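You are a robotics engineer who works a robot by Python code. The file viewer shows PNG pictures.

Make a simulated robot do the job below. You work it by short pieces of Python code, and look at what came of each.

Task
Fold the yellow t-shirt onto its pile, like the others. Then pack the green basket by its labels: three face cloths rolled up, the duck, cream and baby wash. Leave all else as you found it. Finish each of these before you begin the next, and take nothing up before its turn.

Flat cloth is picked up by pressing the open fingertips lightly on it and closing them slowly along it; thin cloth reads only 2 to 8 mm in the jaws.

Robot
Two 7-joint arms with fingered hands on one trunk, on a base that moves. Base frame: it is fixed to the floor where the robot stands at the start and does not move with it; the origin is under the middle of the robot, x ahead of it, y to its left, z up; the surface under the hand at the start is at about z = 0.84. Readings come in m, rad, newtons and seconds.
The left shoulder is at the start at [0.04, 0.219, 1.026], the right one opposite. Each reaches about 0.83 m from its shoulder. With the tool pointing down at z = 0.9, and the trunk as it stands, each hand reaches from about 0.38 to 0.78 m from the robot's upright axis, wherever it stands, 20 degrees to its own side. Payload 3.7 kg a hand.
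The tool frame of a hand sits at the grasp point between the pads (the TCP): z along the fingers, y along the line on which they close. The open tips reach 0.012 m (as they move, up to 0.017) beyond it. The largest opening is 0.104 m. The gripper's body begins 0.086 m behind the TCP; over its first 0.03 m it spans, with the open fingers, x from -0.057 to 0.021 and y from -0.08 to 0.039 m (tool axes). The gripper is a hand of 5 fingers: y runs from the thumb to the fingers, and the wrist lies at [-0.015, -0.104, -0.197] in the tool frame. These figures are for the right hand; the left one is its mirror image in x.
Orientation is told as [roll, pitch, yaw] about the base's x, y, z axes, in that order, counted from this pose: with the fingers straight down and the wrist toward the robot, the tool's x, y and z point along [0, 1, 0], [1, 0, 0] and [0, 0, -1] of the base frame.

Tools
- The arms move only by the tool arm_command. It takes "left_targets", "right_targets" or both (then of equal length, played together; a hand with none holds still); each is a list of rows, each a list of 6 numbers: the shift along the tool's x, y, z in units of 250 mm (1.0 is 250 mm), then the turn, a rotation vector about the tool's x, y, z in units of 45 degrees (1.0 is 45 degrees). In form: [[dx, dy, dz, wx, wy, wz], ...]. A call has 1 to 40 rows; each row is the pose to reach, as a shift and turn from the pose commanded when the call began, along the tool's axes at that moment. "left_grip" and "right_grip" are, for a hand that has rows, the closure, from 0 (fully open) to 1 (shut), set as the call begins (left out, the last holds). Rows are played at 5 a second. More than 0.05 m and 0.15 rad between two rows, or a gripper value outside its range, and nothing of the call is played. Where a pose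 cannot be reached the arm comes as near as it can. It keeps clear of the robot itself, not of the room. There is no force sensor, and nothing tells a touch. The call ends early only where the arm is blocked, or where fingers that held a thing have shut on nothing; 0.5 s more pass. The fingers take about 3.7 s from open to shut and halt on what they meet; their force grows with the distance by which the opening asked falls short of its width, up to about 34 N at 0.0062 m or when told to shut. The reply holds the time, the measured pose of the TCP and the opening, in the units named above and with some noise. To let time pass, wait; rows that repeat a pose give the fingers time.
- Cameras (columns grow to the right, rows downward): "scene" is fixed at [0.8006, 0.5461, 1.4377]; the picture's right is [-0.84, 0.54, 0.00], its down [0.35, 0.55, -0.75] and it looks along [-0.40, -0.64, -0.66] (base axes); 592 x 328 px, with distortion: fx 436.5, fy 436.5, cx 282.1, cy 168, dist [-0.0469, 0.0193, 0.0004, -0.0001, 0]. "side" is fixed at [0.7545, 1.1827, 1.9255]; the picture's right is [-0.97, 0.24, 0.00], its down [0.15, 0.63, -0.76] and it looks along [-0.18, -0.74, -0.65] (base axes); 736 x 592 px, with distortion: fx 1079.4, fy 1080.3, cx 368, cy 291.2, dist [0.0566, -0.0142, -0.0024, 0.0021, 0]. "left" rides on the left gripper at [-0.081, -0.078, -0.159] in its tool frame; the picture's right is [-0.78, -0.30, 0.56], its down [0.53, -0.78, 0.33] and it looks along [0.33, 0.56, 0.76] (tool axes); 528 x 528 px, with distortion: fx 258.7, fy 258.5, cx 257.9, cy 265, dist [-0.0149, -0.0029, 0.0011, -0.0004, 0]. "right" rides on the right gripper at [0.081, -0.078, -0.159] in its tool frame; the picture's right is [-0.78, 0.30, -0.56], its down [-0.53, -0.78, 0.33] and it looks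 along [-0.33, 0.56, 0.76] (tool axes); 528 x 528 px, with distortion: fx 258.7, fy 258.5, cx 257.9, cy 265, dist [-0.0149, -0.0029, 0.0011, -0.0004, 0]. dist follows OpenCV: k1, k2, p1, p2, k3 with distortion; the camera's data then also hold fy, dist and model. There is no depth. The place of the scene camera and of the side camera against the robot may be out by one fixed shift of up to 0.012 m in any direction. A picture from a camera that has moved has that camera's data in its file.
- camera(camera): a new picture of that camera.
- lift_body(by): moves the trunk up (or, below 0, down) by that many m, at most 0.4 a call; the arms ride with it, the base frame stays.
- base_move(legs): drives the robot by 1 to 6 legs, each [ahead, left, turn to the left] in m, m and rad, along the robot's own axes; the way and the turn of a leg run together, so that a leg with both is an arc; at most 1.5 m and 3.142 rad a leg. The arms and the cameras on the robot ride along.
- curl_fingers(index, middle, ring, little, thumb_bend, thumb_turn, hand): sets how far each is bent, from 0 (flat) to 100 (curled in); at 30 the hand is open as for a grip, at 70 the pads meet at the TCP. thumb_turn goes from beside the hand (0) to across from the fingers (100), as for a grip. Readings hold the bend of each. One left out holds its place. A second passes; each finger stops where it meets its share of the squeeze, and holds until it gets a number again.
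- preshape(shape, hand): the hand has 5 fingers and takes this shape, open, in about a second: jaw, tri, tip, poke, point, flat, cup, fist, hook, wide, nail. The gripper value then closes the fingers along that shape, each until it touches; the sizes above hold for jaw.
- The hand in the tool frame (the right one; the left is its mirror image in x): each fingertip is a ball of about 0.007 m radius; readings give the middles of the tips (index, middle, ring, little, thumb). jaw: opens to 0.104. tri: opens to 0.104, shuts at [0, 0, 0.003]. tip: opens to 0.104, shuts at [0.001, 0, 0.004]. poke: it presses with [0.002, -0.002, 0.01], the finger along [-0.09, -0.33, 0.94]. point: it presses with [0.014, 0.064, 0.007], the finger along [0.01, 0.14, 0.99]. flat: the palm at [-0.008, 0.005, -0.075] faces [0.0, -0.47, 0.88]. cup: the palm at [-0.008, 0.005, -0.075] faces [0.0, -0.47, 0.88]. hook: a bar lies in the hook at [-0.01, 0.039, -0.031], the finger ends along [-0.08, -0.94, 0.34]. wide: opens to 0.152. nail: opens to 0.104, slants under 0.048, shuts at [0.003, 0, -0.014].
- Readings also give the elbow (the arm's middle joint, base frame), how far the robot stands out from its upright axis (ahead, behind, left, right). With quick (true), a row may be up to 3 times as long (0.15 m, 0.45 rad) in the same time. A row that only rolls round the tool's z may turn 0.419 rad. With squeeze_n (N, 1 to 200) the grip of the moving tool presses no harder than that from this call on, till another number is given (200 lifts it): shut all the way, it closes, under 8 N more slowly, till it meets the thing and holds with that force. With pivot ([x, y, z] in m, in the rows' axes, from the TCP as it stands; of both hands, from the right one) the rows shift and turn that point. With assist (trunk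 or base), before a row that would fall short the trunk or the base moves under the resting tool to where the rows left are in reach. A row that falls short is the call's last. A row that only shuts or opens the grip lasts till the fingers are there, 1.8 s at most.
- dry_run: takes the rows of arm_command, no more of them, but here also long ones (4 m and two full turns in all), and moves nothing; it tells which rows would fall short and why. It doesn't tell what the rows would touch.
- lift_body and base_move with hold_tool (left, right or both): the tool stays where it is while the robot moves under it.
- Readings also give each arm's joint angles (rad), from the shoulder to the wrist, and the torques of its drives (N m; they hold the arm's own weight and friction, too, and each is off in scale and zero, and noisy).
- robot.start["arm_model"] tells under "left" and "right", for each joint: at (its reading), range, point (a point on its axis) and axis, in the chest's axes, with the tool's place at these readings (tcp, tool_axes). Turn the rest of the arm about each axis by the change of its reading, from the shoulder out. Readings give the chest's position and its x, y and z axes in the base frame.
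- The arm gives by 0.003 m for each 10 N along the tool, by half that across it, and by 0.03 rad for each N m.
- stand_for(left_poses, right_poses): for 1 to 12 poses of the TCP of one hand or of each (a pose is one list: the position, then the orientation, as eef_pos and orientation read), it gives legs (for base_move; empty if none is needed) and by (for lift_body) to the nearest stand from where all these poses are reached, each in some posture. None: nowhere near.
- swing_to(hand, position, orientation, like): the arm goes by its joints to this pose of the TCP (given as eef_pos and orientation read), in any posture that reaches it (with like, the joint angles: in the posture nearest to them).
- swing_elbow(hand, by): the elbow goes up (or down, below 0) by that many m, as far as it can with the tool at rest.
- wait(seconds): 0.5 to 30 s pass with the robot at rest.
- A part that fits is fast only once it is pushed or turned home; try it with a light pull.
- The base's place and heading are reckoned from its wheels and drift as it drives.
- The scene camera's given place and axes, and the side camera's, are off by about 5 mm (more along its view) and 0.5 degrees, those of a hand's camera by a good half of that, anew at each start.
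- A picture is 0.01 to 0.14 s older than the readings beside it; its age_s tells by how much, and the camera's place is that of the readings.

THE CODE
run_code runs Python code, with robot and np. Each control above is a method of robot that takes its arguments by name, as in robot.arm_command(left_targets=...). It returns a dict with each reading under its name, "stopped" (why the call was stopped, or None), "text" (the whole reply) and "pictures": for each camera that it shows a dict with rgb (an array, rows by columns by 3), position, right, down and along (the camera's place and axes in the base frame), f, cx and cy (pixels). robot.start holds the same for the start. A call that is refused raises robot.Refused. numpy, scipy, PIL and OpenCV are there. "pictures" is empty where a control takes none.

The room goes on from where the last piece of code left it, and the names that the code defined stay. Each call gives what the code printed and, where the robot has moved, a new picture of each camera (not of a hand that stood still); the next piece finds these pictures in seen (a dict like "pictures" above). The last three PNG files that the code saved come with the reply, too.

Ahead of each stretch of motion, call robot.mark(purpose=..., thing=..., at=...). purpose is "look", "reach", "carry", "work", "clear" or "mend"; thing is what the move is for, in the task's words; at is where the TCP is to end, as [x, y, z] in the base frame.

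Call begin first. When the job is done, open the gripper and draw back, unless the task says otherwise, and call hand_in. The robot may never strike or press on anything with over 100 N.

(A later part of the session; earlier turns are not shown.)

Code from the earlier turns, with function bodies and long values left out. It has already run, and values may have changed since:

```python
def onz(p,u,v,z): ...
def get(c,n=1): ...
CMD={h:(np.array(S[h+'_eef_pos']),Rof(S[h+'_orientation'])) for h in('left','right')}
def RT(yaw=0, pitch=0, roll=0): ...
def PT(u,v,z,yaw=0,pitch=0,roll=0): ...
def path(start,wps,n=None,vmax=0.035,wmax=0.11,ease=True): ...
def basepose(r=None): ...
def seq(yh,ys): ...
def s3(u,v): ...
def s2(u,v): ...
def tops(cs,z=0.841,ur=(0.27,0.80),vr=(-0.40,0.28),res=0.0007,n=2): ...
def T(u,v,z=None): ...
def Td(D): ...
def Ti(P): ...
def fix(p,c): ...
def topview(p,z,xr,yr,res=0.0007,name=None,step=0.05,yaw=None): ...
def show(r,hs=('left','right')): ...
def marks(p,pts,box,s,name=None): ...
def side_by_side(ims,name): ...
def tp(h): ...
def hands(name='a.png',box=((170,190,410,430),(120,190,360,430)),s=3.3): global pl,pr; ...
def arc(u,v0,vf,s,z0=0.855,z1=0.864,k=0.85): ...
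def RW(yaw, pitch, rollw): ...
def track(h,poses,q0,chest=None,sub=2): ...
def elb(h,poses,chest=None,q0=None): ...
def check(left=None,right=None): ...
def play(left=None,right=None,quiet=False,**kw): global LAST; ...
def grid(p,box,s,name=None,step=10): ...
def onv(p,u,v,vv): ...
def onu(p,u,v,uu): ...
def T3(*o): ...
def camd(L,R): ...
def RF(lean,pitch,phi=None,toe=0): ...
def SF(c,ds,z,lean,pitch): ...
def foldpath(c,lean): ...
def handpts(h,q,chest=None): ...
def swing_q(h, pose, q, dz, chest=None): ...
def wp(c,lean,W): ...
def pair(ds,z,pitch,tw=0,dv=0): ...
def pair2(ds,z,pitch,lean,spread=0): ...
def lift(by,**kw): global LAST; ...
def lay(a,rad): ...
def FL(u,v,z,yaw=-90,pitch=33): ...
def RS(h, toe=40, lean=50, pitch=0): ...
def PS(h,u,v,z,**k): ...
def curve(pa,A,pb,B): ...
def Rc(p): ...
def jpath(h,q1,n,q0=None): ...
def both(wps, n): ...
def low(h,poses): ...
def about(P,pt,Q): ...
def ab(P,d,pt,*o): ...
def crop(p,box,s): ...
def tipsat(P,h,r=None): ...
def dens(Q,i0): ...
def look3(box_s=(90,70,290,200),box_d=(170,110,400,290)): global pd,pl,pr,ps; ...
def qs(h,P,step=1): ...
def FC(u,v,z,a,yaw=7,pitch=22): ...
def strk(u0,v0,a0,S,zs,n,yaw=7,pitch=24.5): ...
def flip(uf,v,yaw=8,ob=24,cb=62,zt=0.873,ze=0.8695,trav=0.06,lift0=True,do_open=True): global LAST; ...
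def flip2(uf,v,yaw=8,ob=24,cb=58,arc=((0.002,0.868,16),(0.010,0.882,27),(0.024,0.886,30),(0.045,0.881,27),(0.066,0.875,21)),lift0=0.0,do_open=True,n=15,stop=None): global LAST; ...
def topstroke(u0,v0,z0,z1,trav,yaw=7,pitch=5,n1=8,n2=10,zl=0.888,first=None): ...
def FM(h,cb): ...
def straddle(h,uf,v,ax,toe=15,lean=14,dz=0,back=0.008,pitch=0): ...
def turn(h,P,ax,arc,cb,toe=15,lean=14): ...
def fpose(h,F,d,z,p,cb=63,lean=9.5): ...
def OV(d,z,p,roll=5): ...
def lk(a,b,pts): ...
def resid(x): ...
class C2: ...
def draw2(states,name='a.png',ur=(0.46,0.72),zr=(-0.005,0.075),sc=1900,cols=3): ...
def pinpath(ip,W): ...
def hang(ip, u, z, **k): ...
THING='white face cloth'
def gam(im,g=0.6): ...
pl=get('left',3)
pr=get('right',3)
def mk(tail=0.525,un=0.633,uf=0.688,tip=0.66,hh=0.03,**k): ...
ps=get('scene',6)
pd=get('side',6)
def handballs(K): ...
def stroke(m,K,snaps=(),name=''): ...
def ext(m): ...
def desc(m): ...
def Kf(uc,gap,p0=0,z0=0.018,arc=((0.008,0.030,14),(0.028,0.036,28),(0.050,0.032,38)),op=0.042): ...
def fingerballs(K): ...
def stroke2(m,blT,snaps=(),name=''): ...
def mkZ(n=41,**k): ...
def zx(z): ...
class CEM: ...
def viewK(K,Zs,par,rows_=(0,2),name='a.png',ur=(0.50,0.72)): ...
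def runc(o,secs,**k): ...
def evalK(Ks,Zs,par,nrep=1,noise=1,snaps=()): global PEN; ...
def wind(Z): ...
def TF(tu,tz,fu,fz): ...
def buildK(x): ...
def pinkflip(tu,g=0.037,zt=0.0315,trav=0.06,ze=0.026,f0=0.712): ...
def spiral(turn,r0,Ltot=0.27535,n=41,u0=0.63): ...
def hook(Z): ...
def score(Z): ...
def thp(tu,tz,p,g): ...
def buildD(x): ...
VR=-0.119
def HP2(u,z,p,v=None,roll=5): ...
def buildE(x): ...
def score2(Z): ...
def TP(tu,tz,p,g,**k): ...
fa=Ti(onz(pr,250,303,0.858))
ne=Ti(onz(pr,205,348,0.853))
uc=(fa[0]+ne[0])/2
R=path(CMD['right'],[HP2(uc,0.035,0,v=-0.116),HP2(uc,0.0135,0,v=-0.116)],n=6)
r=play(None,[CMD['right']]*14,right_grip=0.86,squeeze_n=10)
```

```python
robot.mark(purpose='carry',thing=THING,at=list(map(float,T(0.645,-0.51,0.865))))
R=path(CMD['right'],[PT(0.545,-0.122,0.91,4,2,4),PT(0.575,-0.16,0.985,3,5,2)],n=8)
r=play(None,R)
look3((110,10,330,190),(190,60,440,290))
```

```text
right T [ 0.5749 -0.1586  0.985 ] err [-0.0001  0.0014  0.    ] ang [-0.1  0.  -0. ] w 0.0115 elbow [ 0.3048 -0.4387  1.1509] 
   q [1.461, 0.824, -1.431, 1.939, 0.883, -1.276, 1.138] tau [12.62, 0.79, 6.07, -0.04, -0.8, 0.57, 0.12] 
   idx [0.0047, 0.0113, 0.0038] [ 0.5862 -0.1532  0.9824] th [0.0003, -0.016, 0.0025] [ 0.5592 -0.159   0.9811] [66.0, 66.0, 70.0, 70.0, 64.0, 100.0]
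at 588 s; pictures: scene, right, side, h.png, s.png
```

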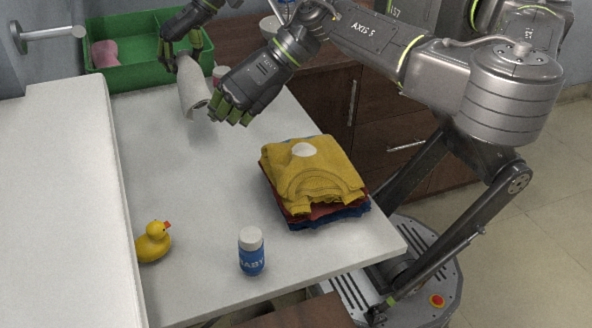

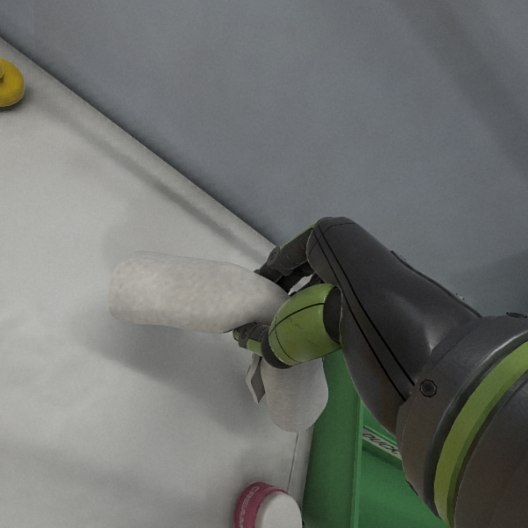

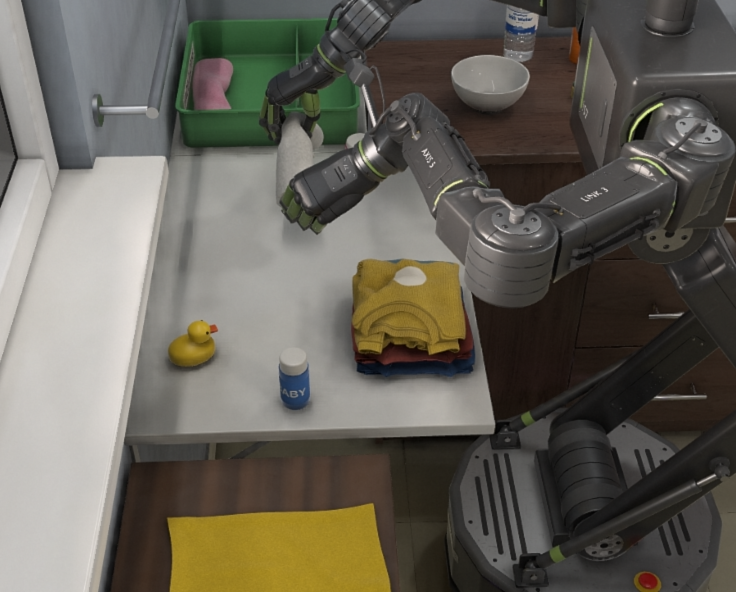

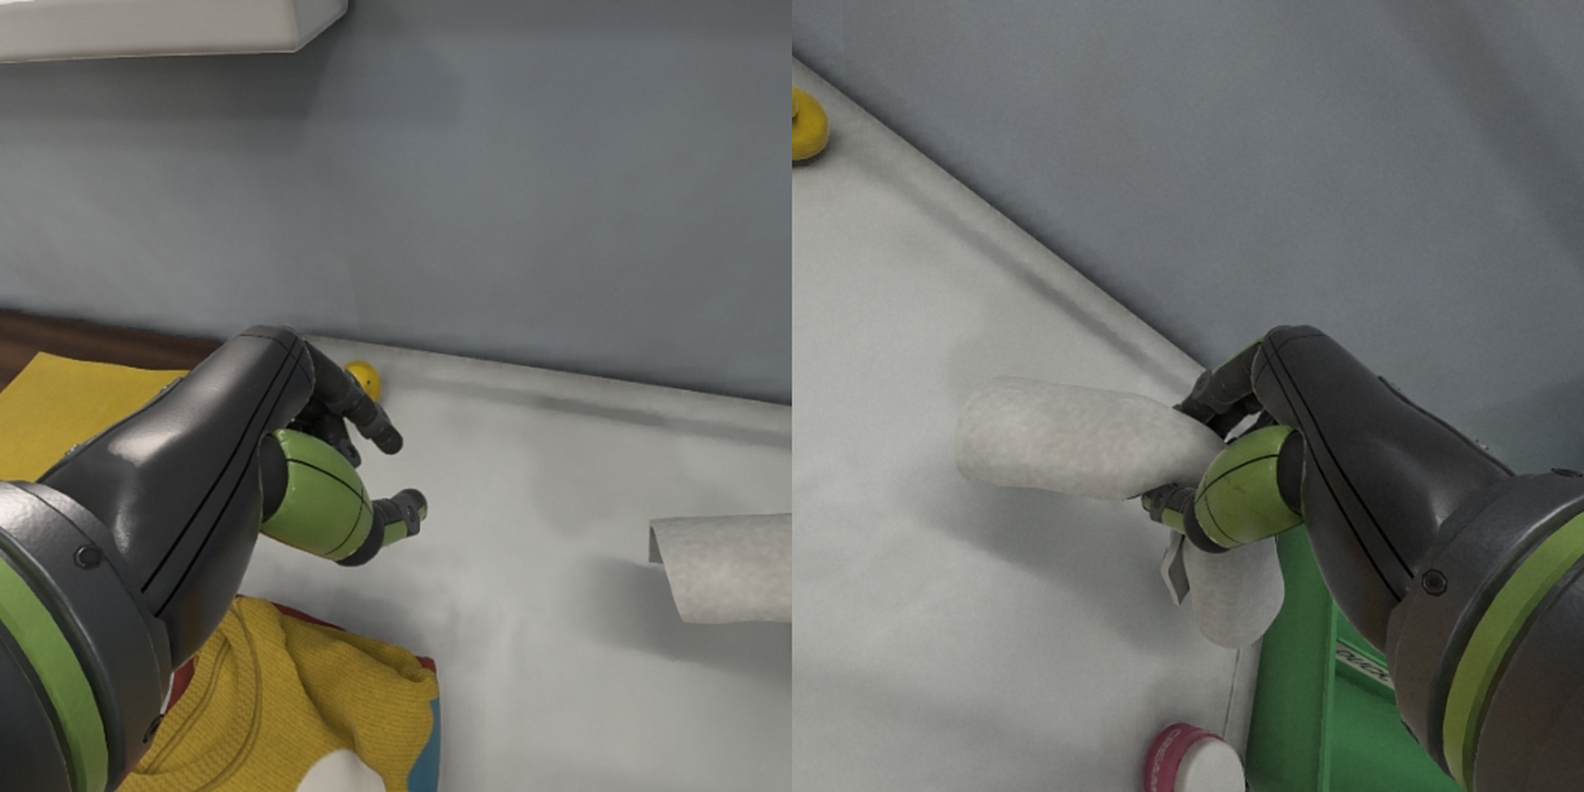

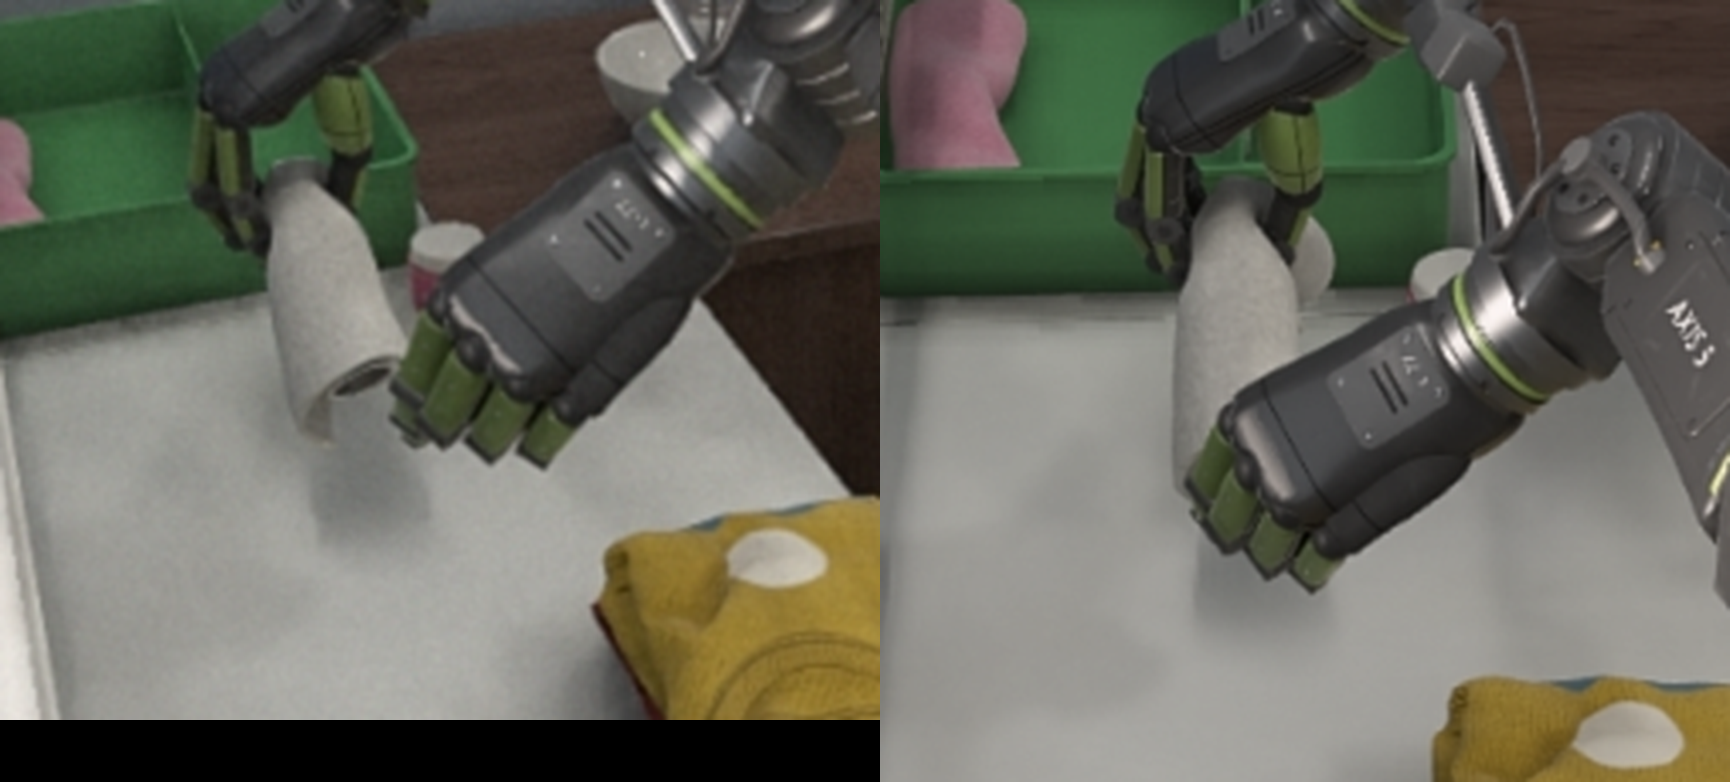

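```python
print('L tail corner',T3((ps,191.5,121),(pl,433,375)))
print('L near top',T3((pl,456,414),(pr,112,316)))
for z in (0.90,0.92,0.94): print(z,Ti(onz(pr,298,431,z)),Ti(onz(pd,323,137,z)),Ti(onz(pr,258,403,z)))
side_by_side([gam(grid(pr,(220,300,360,450),6),0.8),gam(grid(pd,(260,90,340,170),10),0.8)],'a.png')
```

```text
L tail corner (array([ 0.5806, -0.0893,  0.8953]), [0.0029, 0.0029])
L near top (array([ 0.5335, -0.0791,  0.9446]), [0.0006, 0.0006])
0.9 [ 0.5349 -0.2907  0.9   ] [ 0.5239 -0.2964  0.9   ] [ 0.5409 -0.2354  0.9   ]
0.92 [ 0.5301 -0.2739  0.92  ] [ 0.5237 -0.265   0.92  ] [ 0.5356 -0.2232  0.92  ]
0.94 [ 0.5253 -0.257   0.94  ] [ 0.5234 -0.2335  0.94  ] [ 0.5303 -0.211   0.94  ]
at 588 s; pictures: a.png
```

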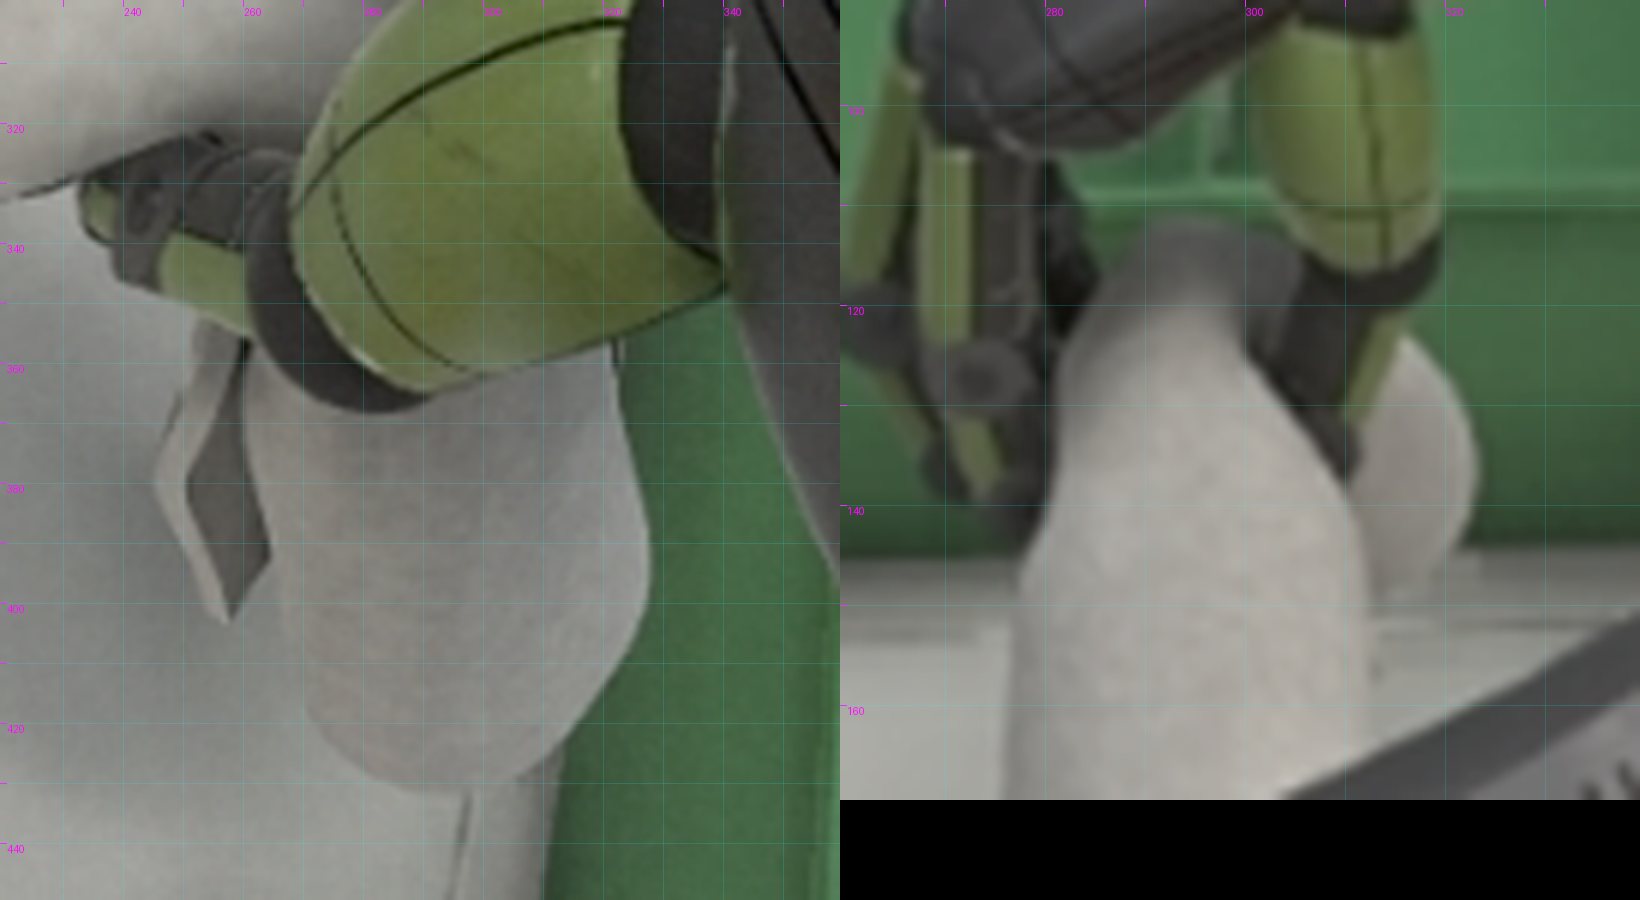

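```python
R=path(CMD['right'],[PT(0.605,-0.25,1.035,4,7,1),PT(0.63,-0.43,1.04,5,10,0),PT(0.638,-0.512,1.005,6,11,0),PT(0.642,-0.515,0.945,6,11,0)],n=17)
R2=path(R[-1],[PT(0.652,-0.515,0.905,6,11,1),PT(0.668,-0.515,0.865,6,10,3)],n=8)
if check(None,R+R2):
    r=play(None,R)
    look3((70,0,270,130),(160,0,390,180))
```

```text
right elbow lowest [ 0.2592 -0.4708  1.0979] last [ 0.2592 -0.4708  1.0979] v range -0.5111 -0.4477 wrist last [ 0.5344 -0.5545  1.0401] maxerr 0.0000 q [ 1.15  0.96 -1.25  0.76  1.9  -0.65 -0.59]
every row is in reach
right T [ 0.6422 -0.5136  0.9458] err [0.0002 0.0014 0.0008] ang [-0. -0. -0.] w 0.0115 elbow [ 0.2109 -0.5054  1.1369] 
   q [1.265, 1.176, -1.281, 1.131, 1.648, -0.702, -0.251] tau [11.32, 4.42, 6.0, 0.22, 0.17, 0.95, 0.13] 
   idx [0.0047, 0.0113, 0.0038] [ 0.6535 -0.5077  0.9442] th [0.001, -0.0166, 0.0026] [ 0.6264 -0.5142  0.9401] [66.0, 66.0, 70.0, 70.0, 64.0, 100.0]
at 593 s; pictures: scene, right, side, h.png, s.png
```

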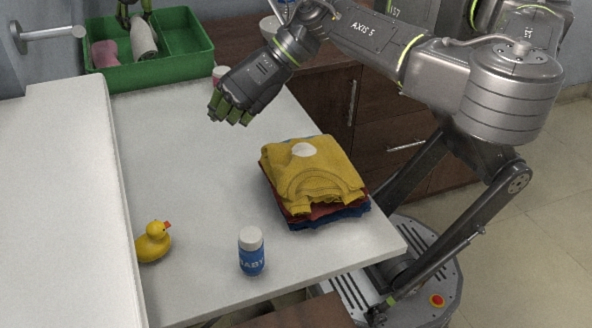

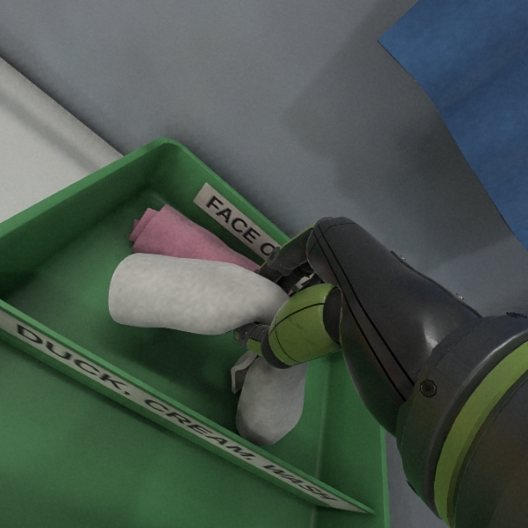

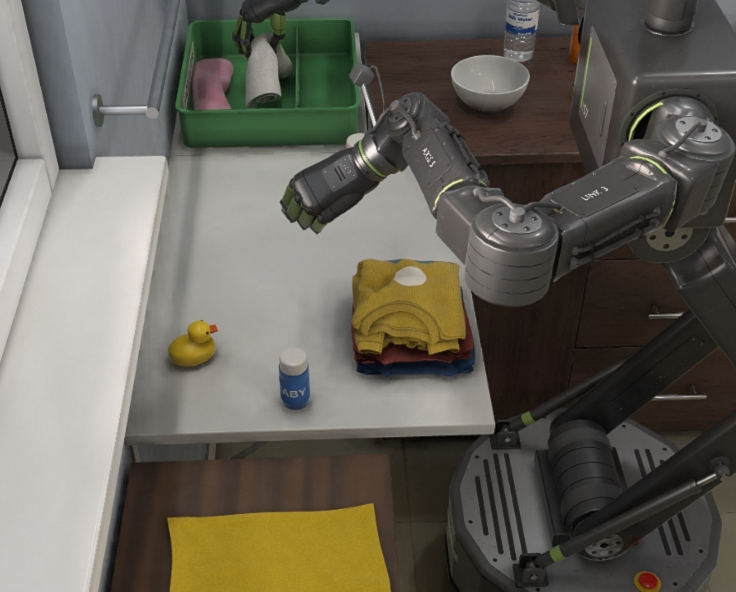

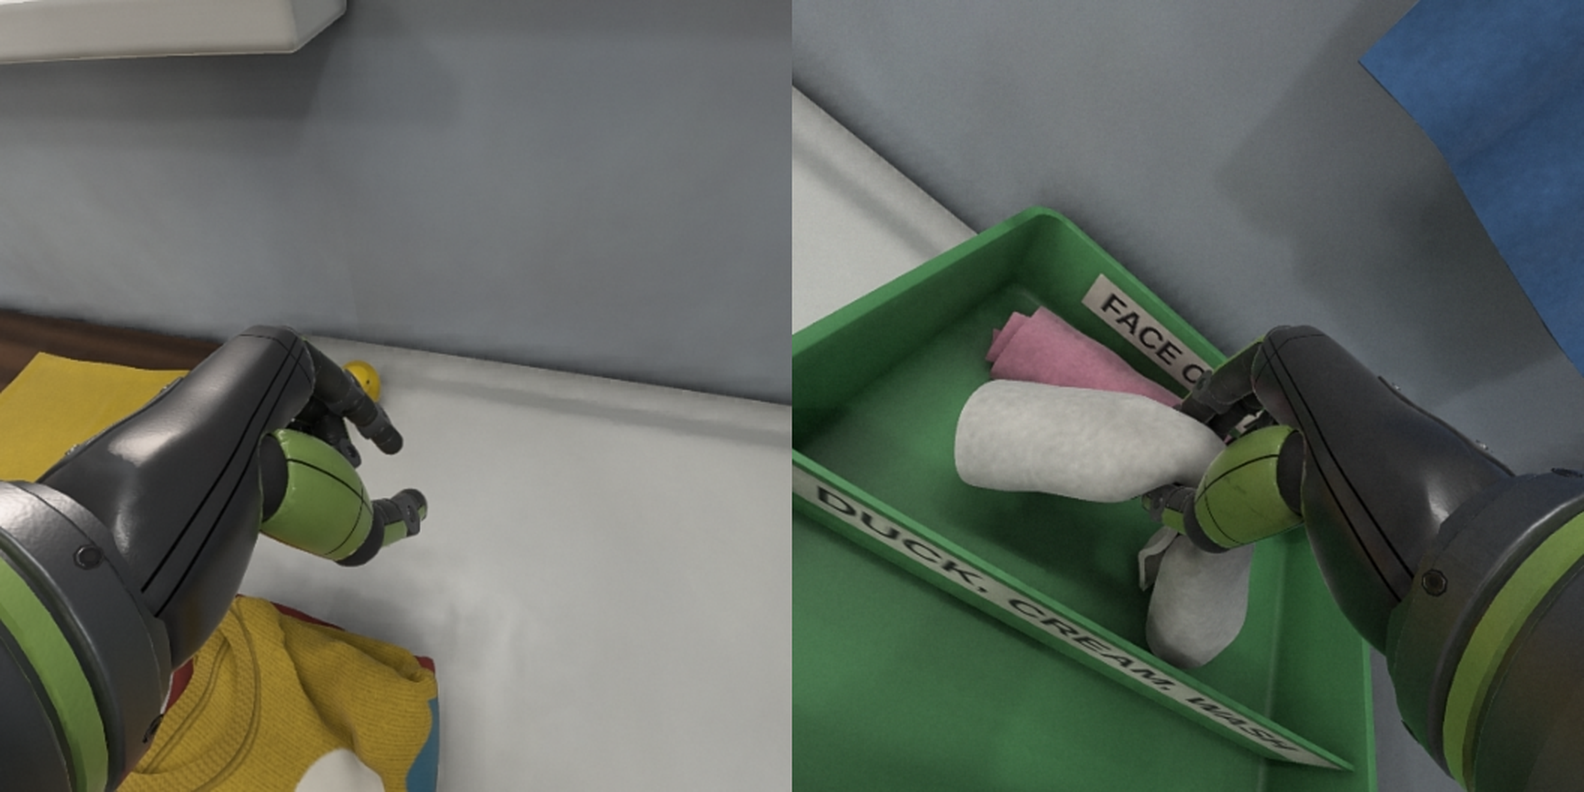

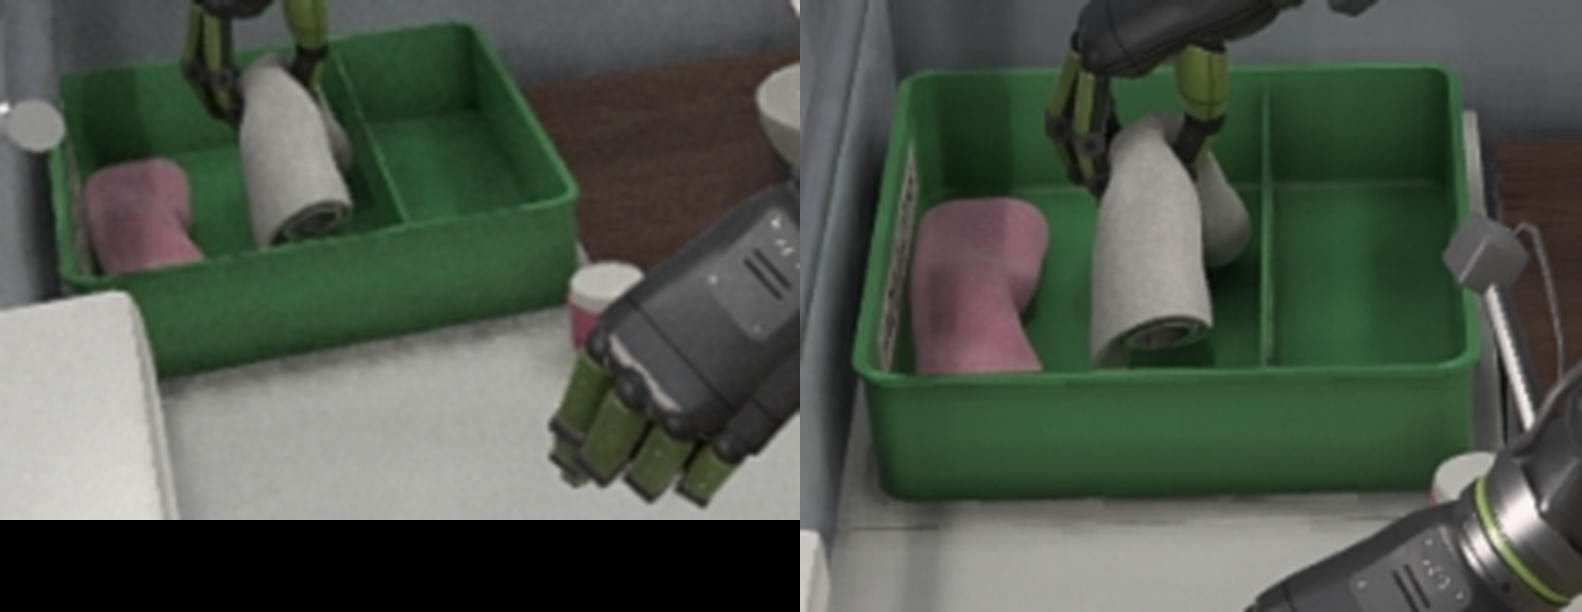

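```python
R=path(CMD['right'],[PT(0.656,-0.538,0.938,13,12,-14),PT(0.663,-0.528,0.903,13,12,-10),PT(0.672,-0.512,0.867,9,11,1)],n=13)
if check(None,R):
    r=play(None,R)
    look3((70,0,270,130),(160,0,390,180))
```

```text
right elbow lowest [ 0.2599 -0.4704  1.0945] last [ 0.2599 -0.4704  1.0945] v range -0.5065 -0.4704 wrist last [ 0.5365 -0.5521  1.0404] maxerr 0.0000 q [ 1.13  0.95 -1.2   0.76  1.88 -0.66 -0.64]
every row is in reach
right T [ 0.6725 -0.5107  0.8674] err [0.0005 0.0013 0.0004] ang [-0.2 -0.3  0.1] w 0.0115 elbow [ 0.2562 -0.4701  1.0961] 
   q [1.127, 0.965, -1.196, 0.784, 1.874, -0.649, -0.641] tau [13.59, 6.61, 4.24, 0.95, 0.36, 0.74, 0.11] 
   idx [0.0047, 0.0113, 0.0038] [ 0.6834 -0.5041  0.866 ] th [0.0001, -0.0156, 0.0035] [ 0.658  -0.5128  0.8609] [67.0, 66.0, 70.0, 70.0, 64.0, 100.0]
at 596 s; pictures: scene, right, side, h.png, s.png
```

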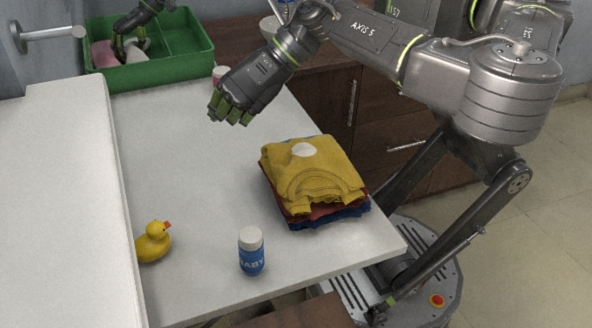

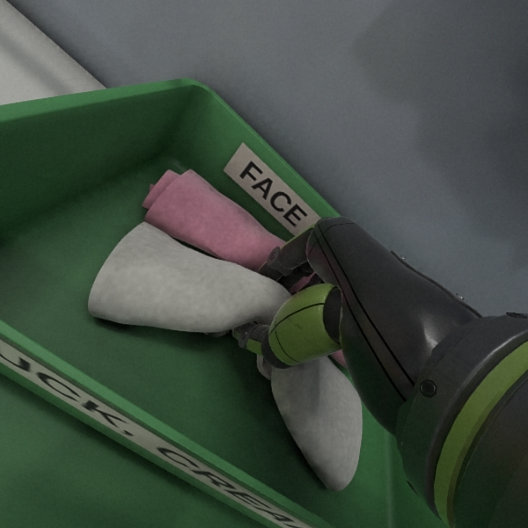

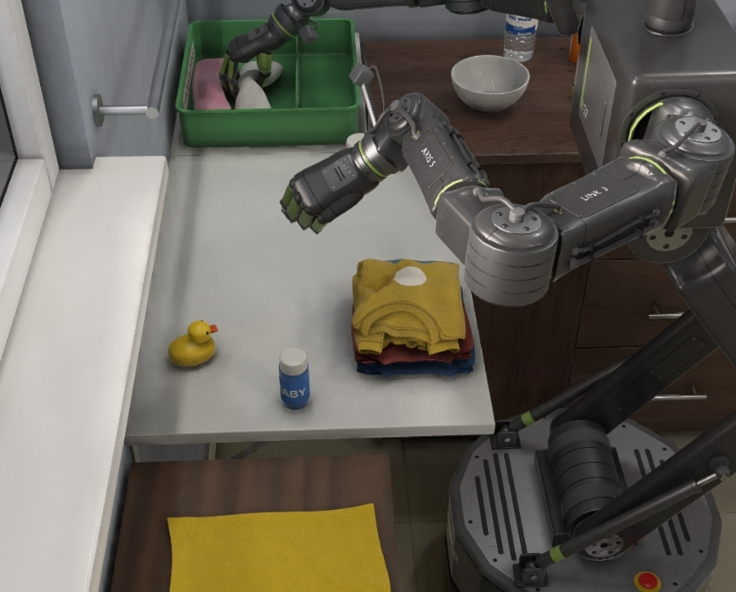

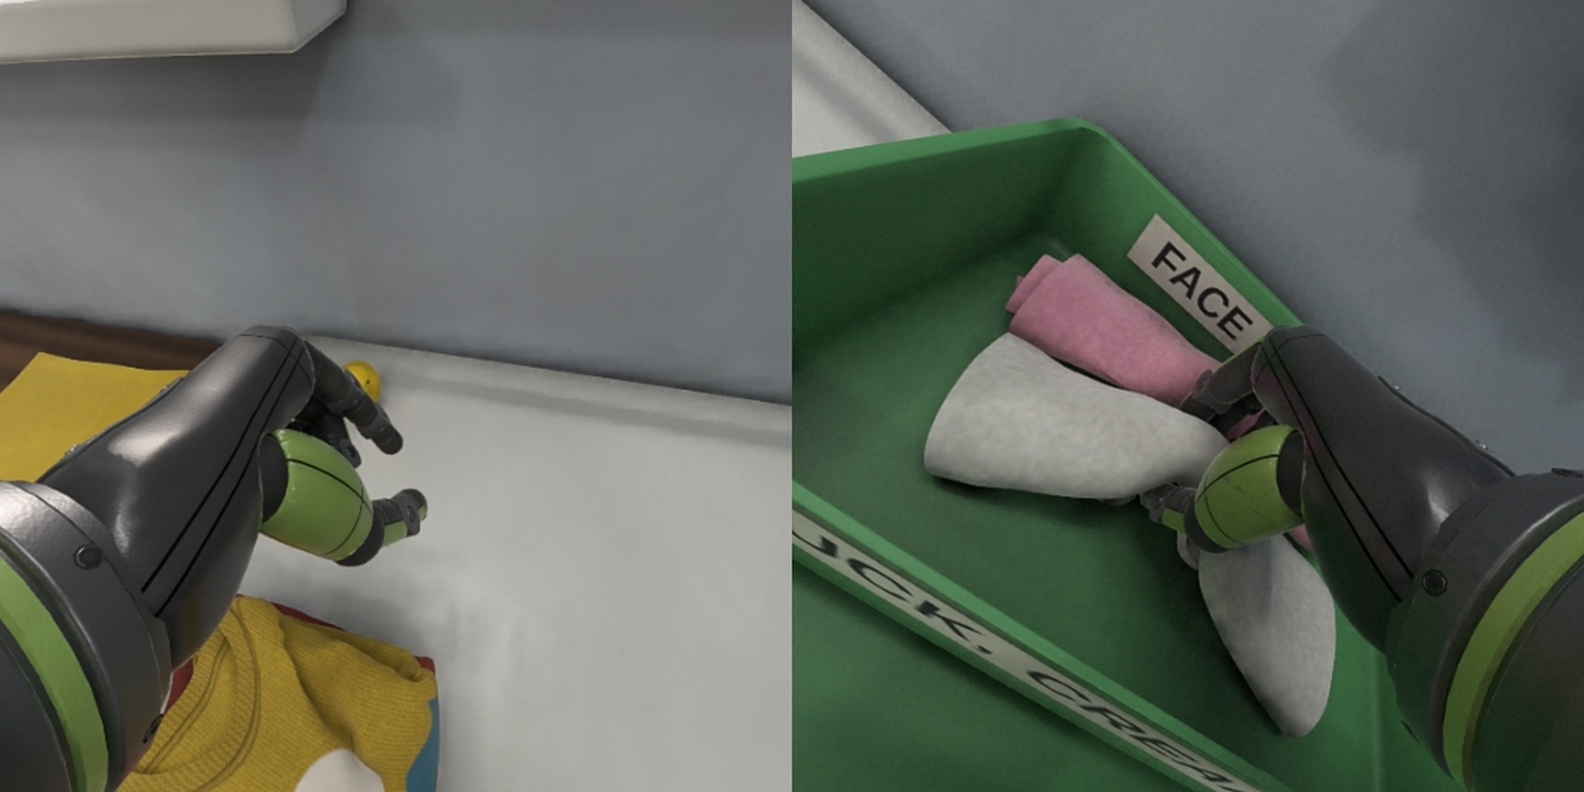

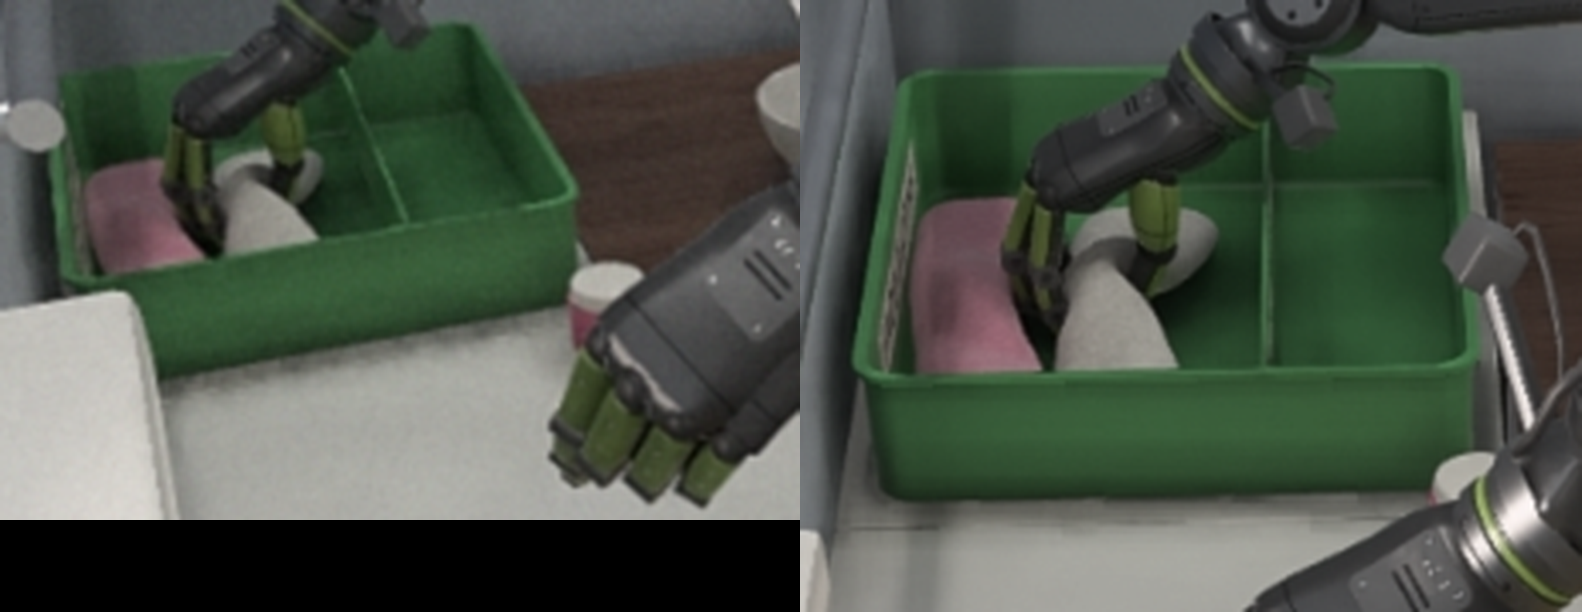

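```python
robot.mark(purpose='clear',thing=THING,at=list(map(float,T(0.64,-0.50,0.98))))
R=path(CMD['right'],[PT(0.667,-0.512,0.862,7,8,2),PT(0.657,-0.512,0.864,5,5,3)],n=9)
r=play(None,R,quiet=True,right_grip=0.42); print(r['right_width'],tipsat(CMD['right'],'right')[[1,4]])
R=path(CMD['right'],[PT(0.656,-0.512,0.90,5,6,3),PT(0.645,-0.505,0.965,0,12,5)],n=7)
r=play(None,R)
look3((70,0,270,130),(160,0,390,180))
```

```text
0.0607 [[ 0.695  -0.5198  0.8627]
 [ 0.6194 -0.5147  0.8575]]
right T [ 0.6455 -0.5034  0.9661] err [0.0005 0.0016 0.0011] ang [ 0.   0.2 -0.1] w 0.0607 elbow [ 0.2084 -0.5068  1.145 ] 
   q [1.321, 1.192, -1.318, 1.176, 1.613, -0.703, -0.066] tau [11.4, 3.39, 6.25, 0.03, 0.25, 0.93, 0.03] 
   idx [0.0058, 0.0365, 0.0037] [ 0.6819 -0.4974  0.9705] th [0.0004, -0.0381, 0.0032] [ 0.6089 -0.5027  0.9552] [47.0, 47.0, 47.0, 47.0, 48.0, 100.0]
at 600 s; pictures: scene, right, side, h.png, s.png
```

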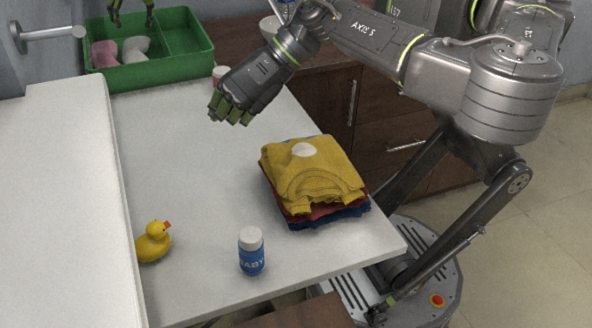

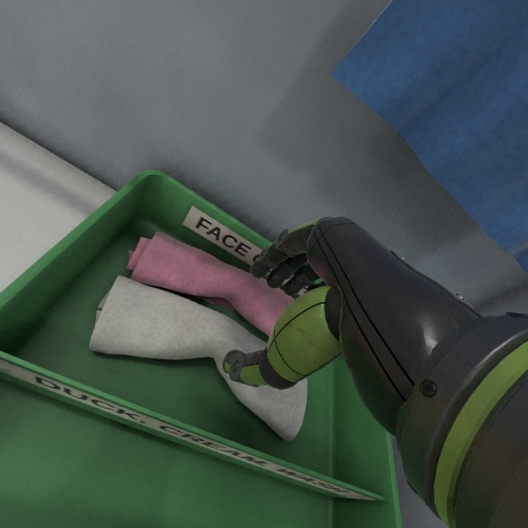

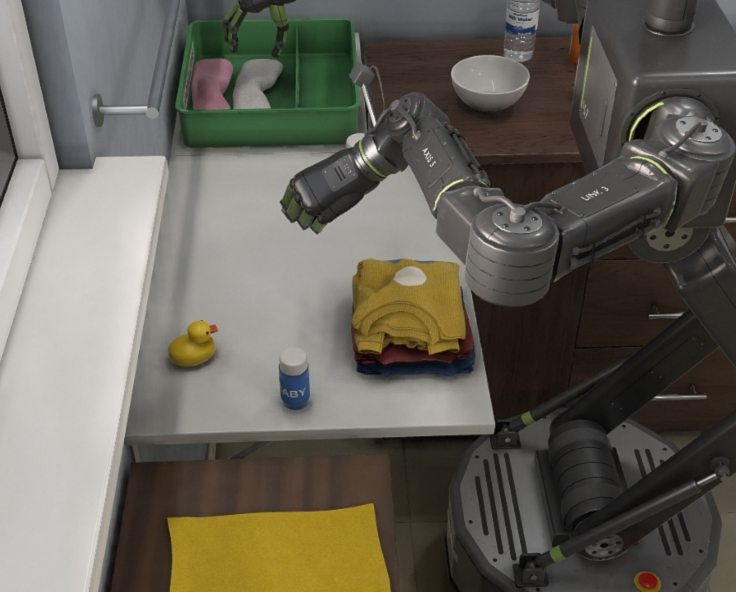

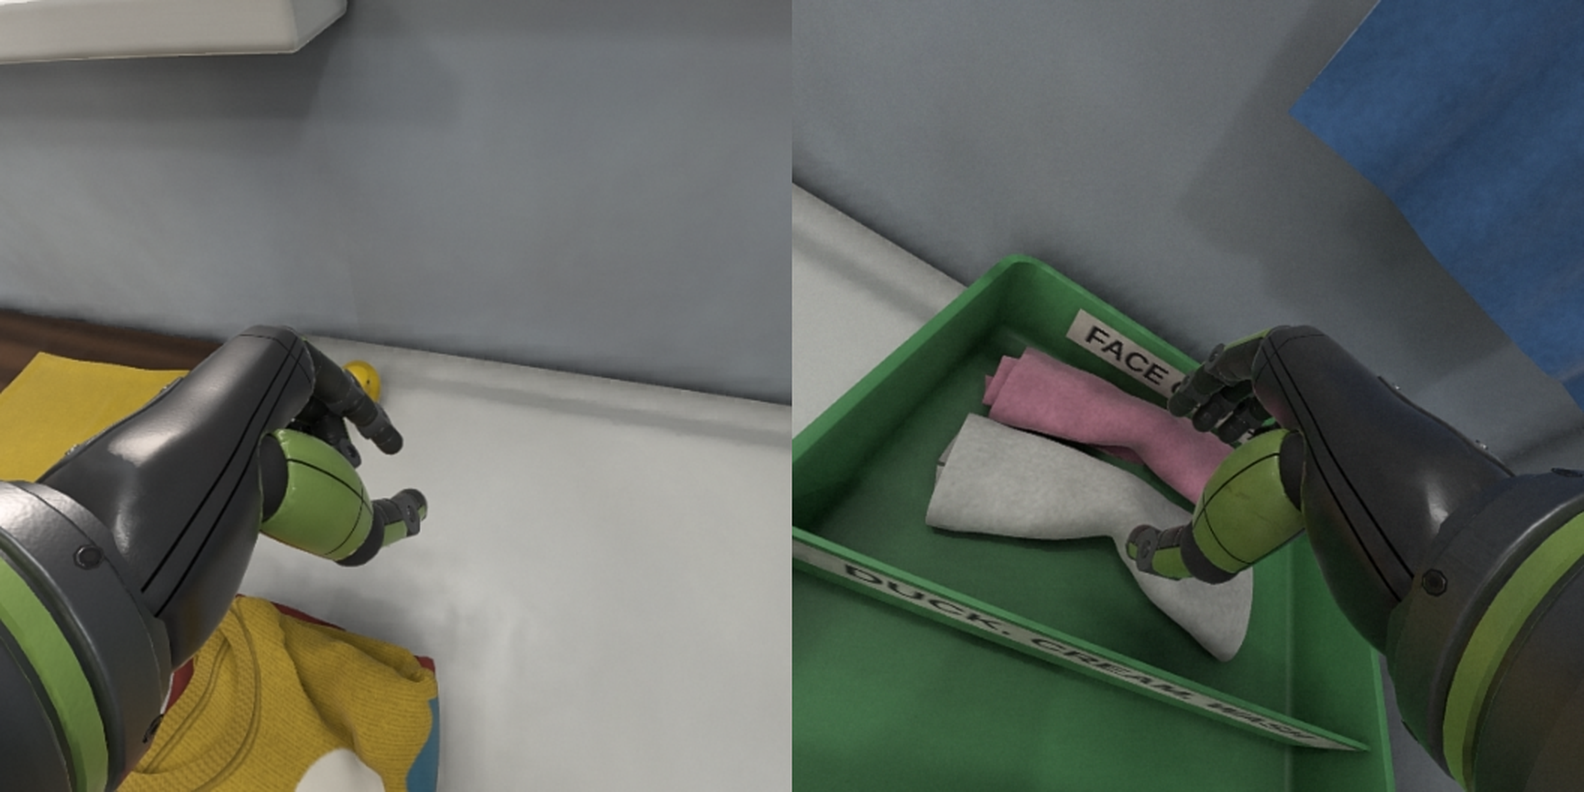

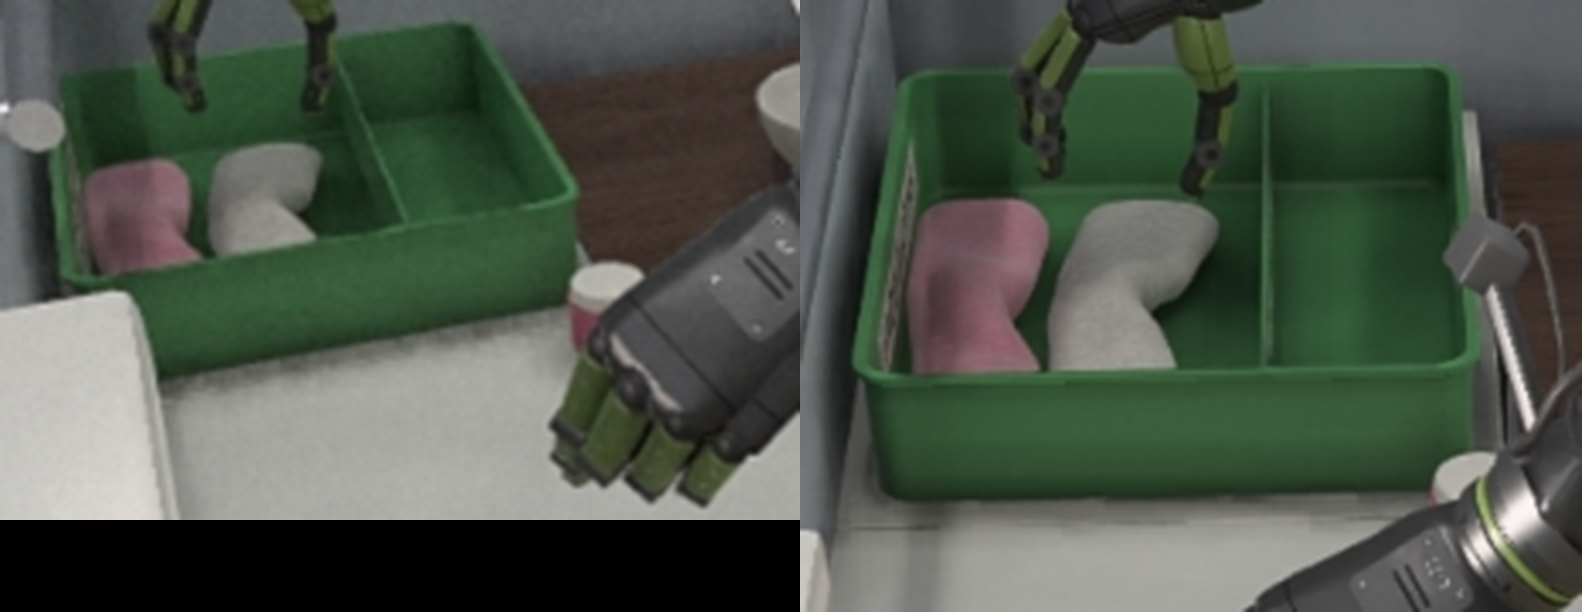

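```python
pr=get('right',3); pd=get('side',3)
a=topview(pr,0.862,(0.54,0.80),(-0.72,-0.34),res=0.0005); b=topview(pd,0.862,(0.54,0.80),(-0.72,-0.34),res=0.0005); side_by_side([gam(a,0.8),gam(b,0.8)],'a.png')
```

```text
at 600 s; pictures: a.png
```

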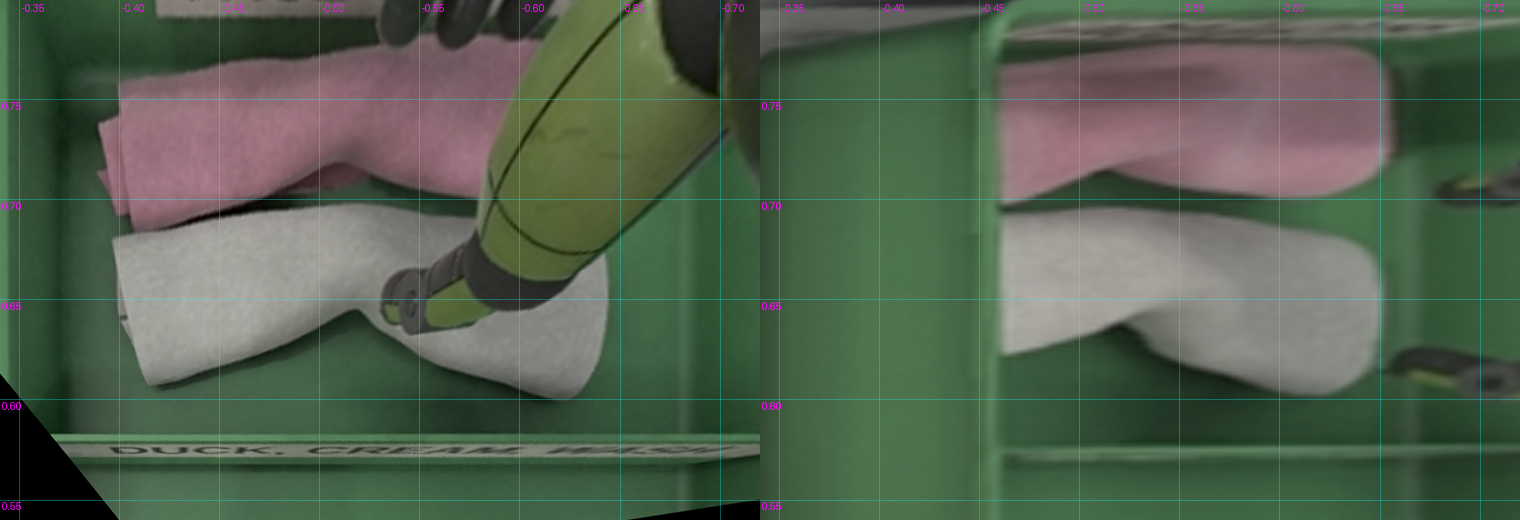

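```python
def FP(uf,v,z,p=2,yaw=0,roll=3,g=0.0435):
    return about(T(uf,v,z),np.array([-0.011,g,0.004]),RT(yaw,p,roll))
R=path(CMD['right'],[FP(0.615,-0.585,0.945,5),FP(0.590,-0.603,0.905),FP(0.589,-0.603,0.858),FP(0.602,-0.603,0.856),FP(0.632,-0.603,0.856)],n=17)
print(np.array([tipsat(q,'right')[4] for q in R[5:]]).round(3)[[0,3,-1]])
if check(None,R):
    robot.mark(purpose='mend',thing=THING,at=list(map(float,R[-1][0])))
    r=play(None,R,right_grip=0.3)
    look3((70,0,270,130),(160,0,390,180))
```

```text
[[ 0.548 -0.562  0.945]
 [ 0.516 -0.586  0.923]
 [ 0.55  -0.592  0.854]]
right elbow lowest [ 0.2146 -0.5033  1.116 ] last [ 0.2146 -0.5033  1.116 ] v range -0.5289 -0.5033 wrist last [ 0.4771 -0.6175  1.0515] maxerr 0.0000 q [ 1.15  1.15 -1.33  0.82  1.92 -0.75 -0.52]
every row is in reach
right T [ 0.5893 -0.5909  0.8598] err [0.001  0.0013 0.0008] ang [0.  0.2 0.1] w 0.0699 elbow [ 0.2132 -0.5008  1.119 ] 
   q [1.145, 1.147, -1.316, 0.822, 1.911, -0.749, -0.522] tau [11.12, 7.08, 4.45, 0.18, 0.28, 0.85, 0.09] 
   idx [0.0052, 0.0425, 0.0044] [ 0.6319 -0.5854  0.857 ] th [-0.0011, -0.0458, 0.0031] [ 0.5437 -0.5919  0.8552] [42.0, 42.0, 42.0, 42.0, 44.0, 99.0]
at 604 s; pictures: scene, right, side, h.png, s.png
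```

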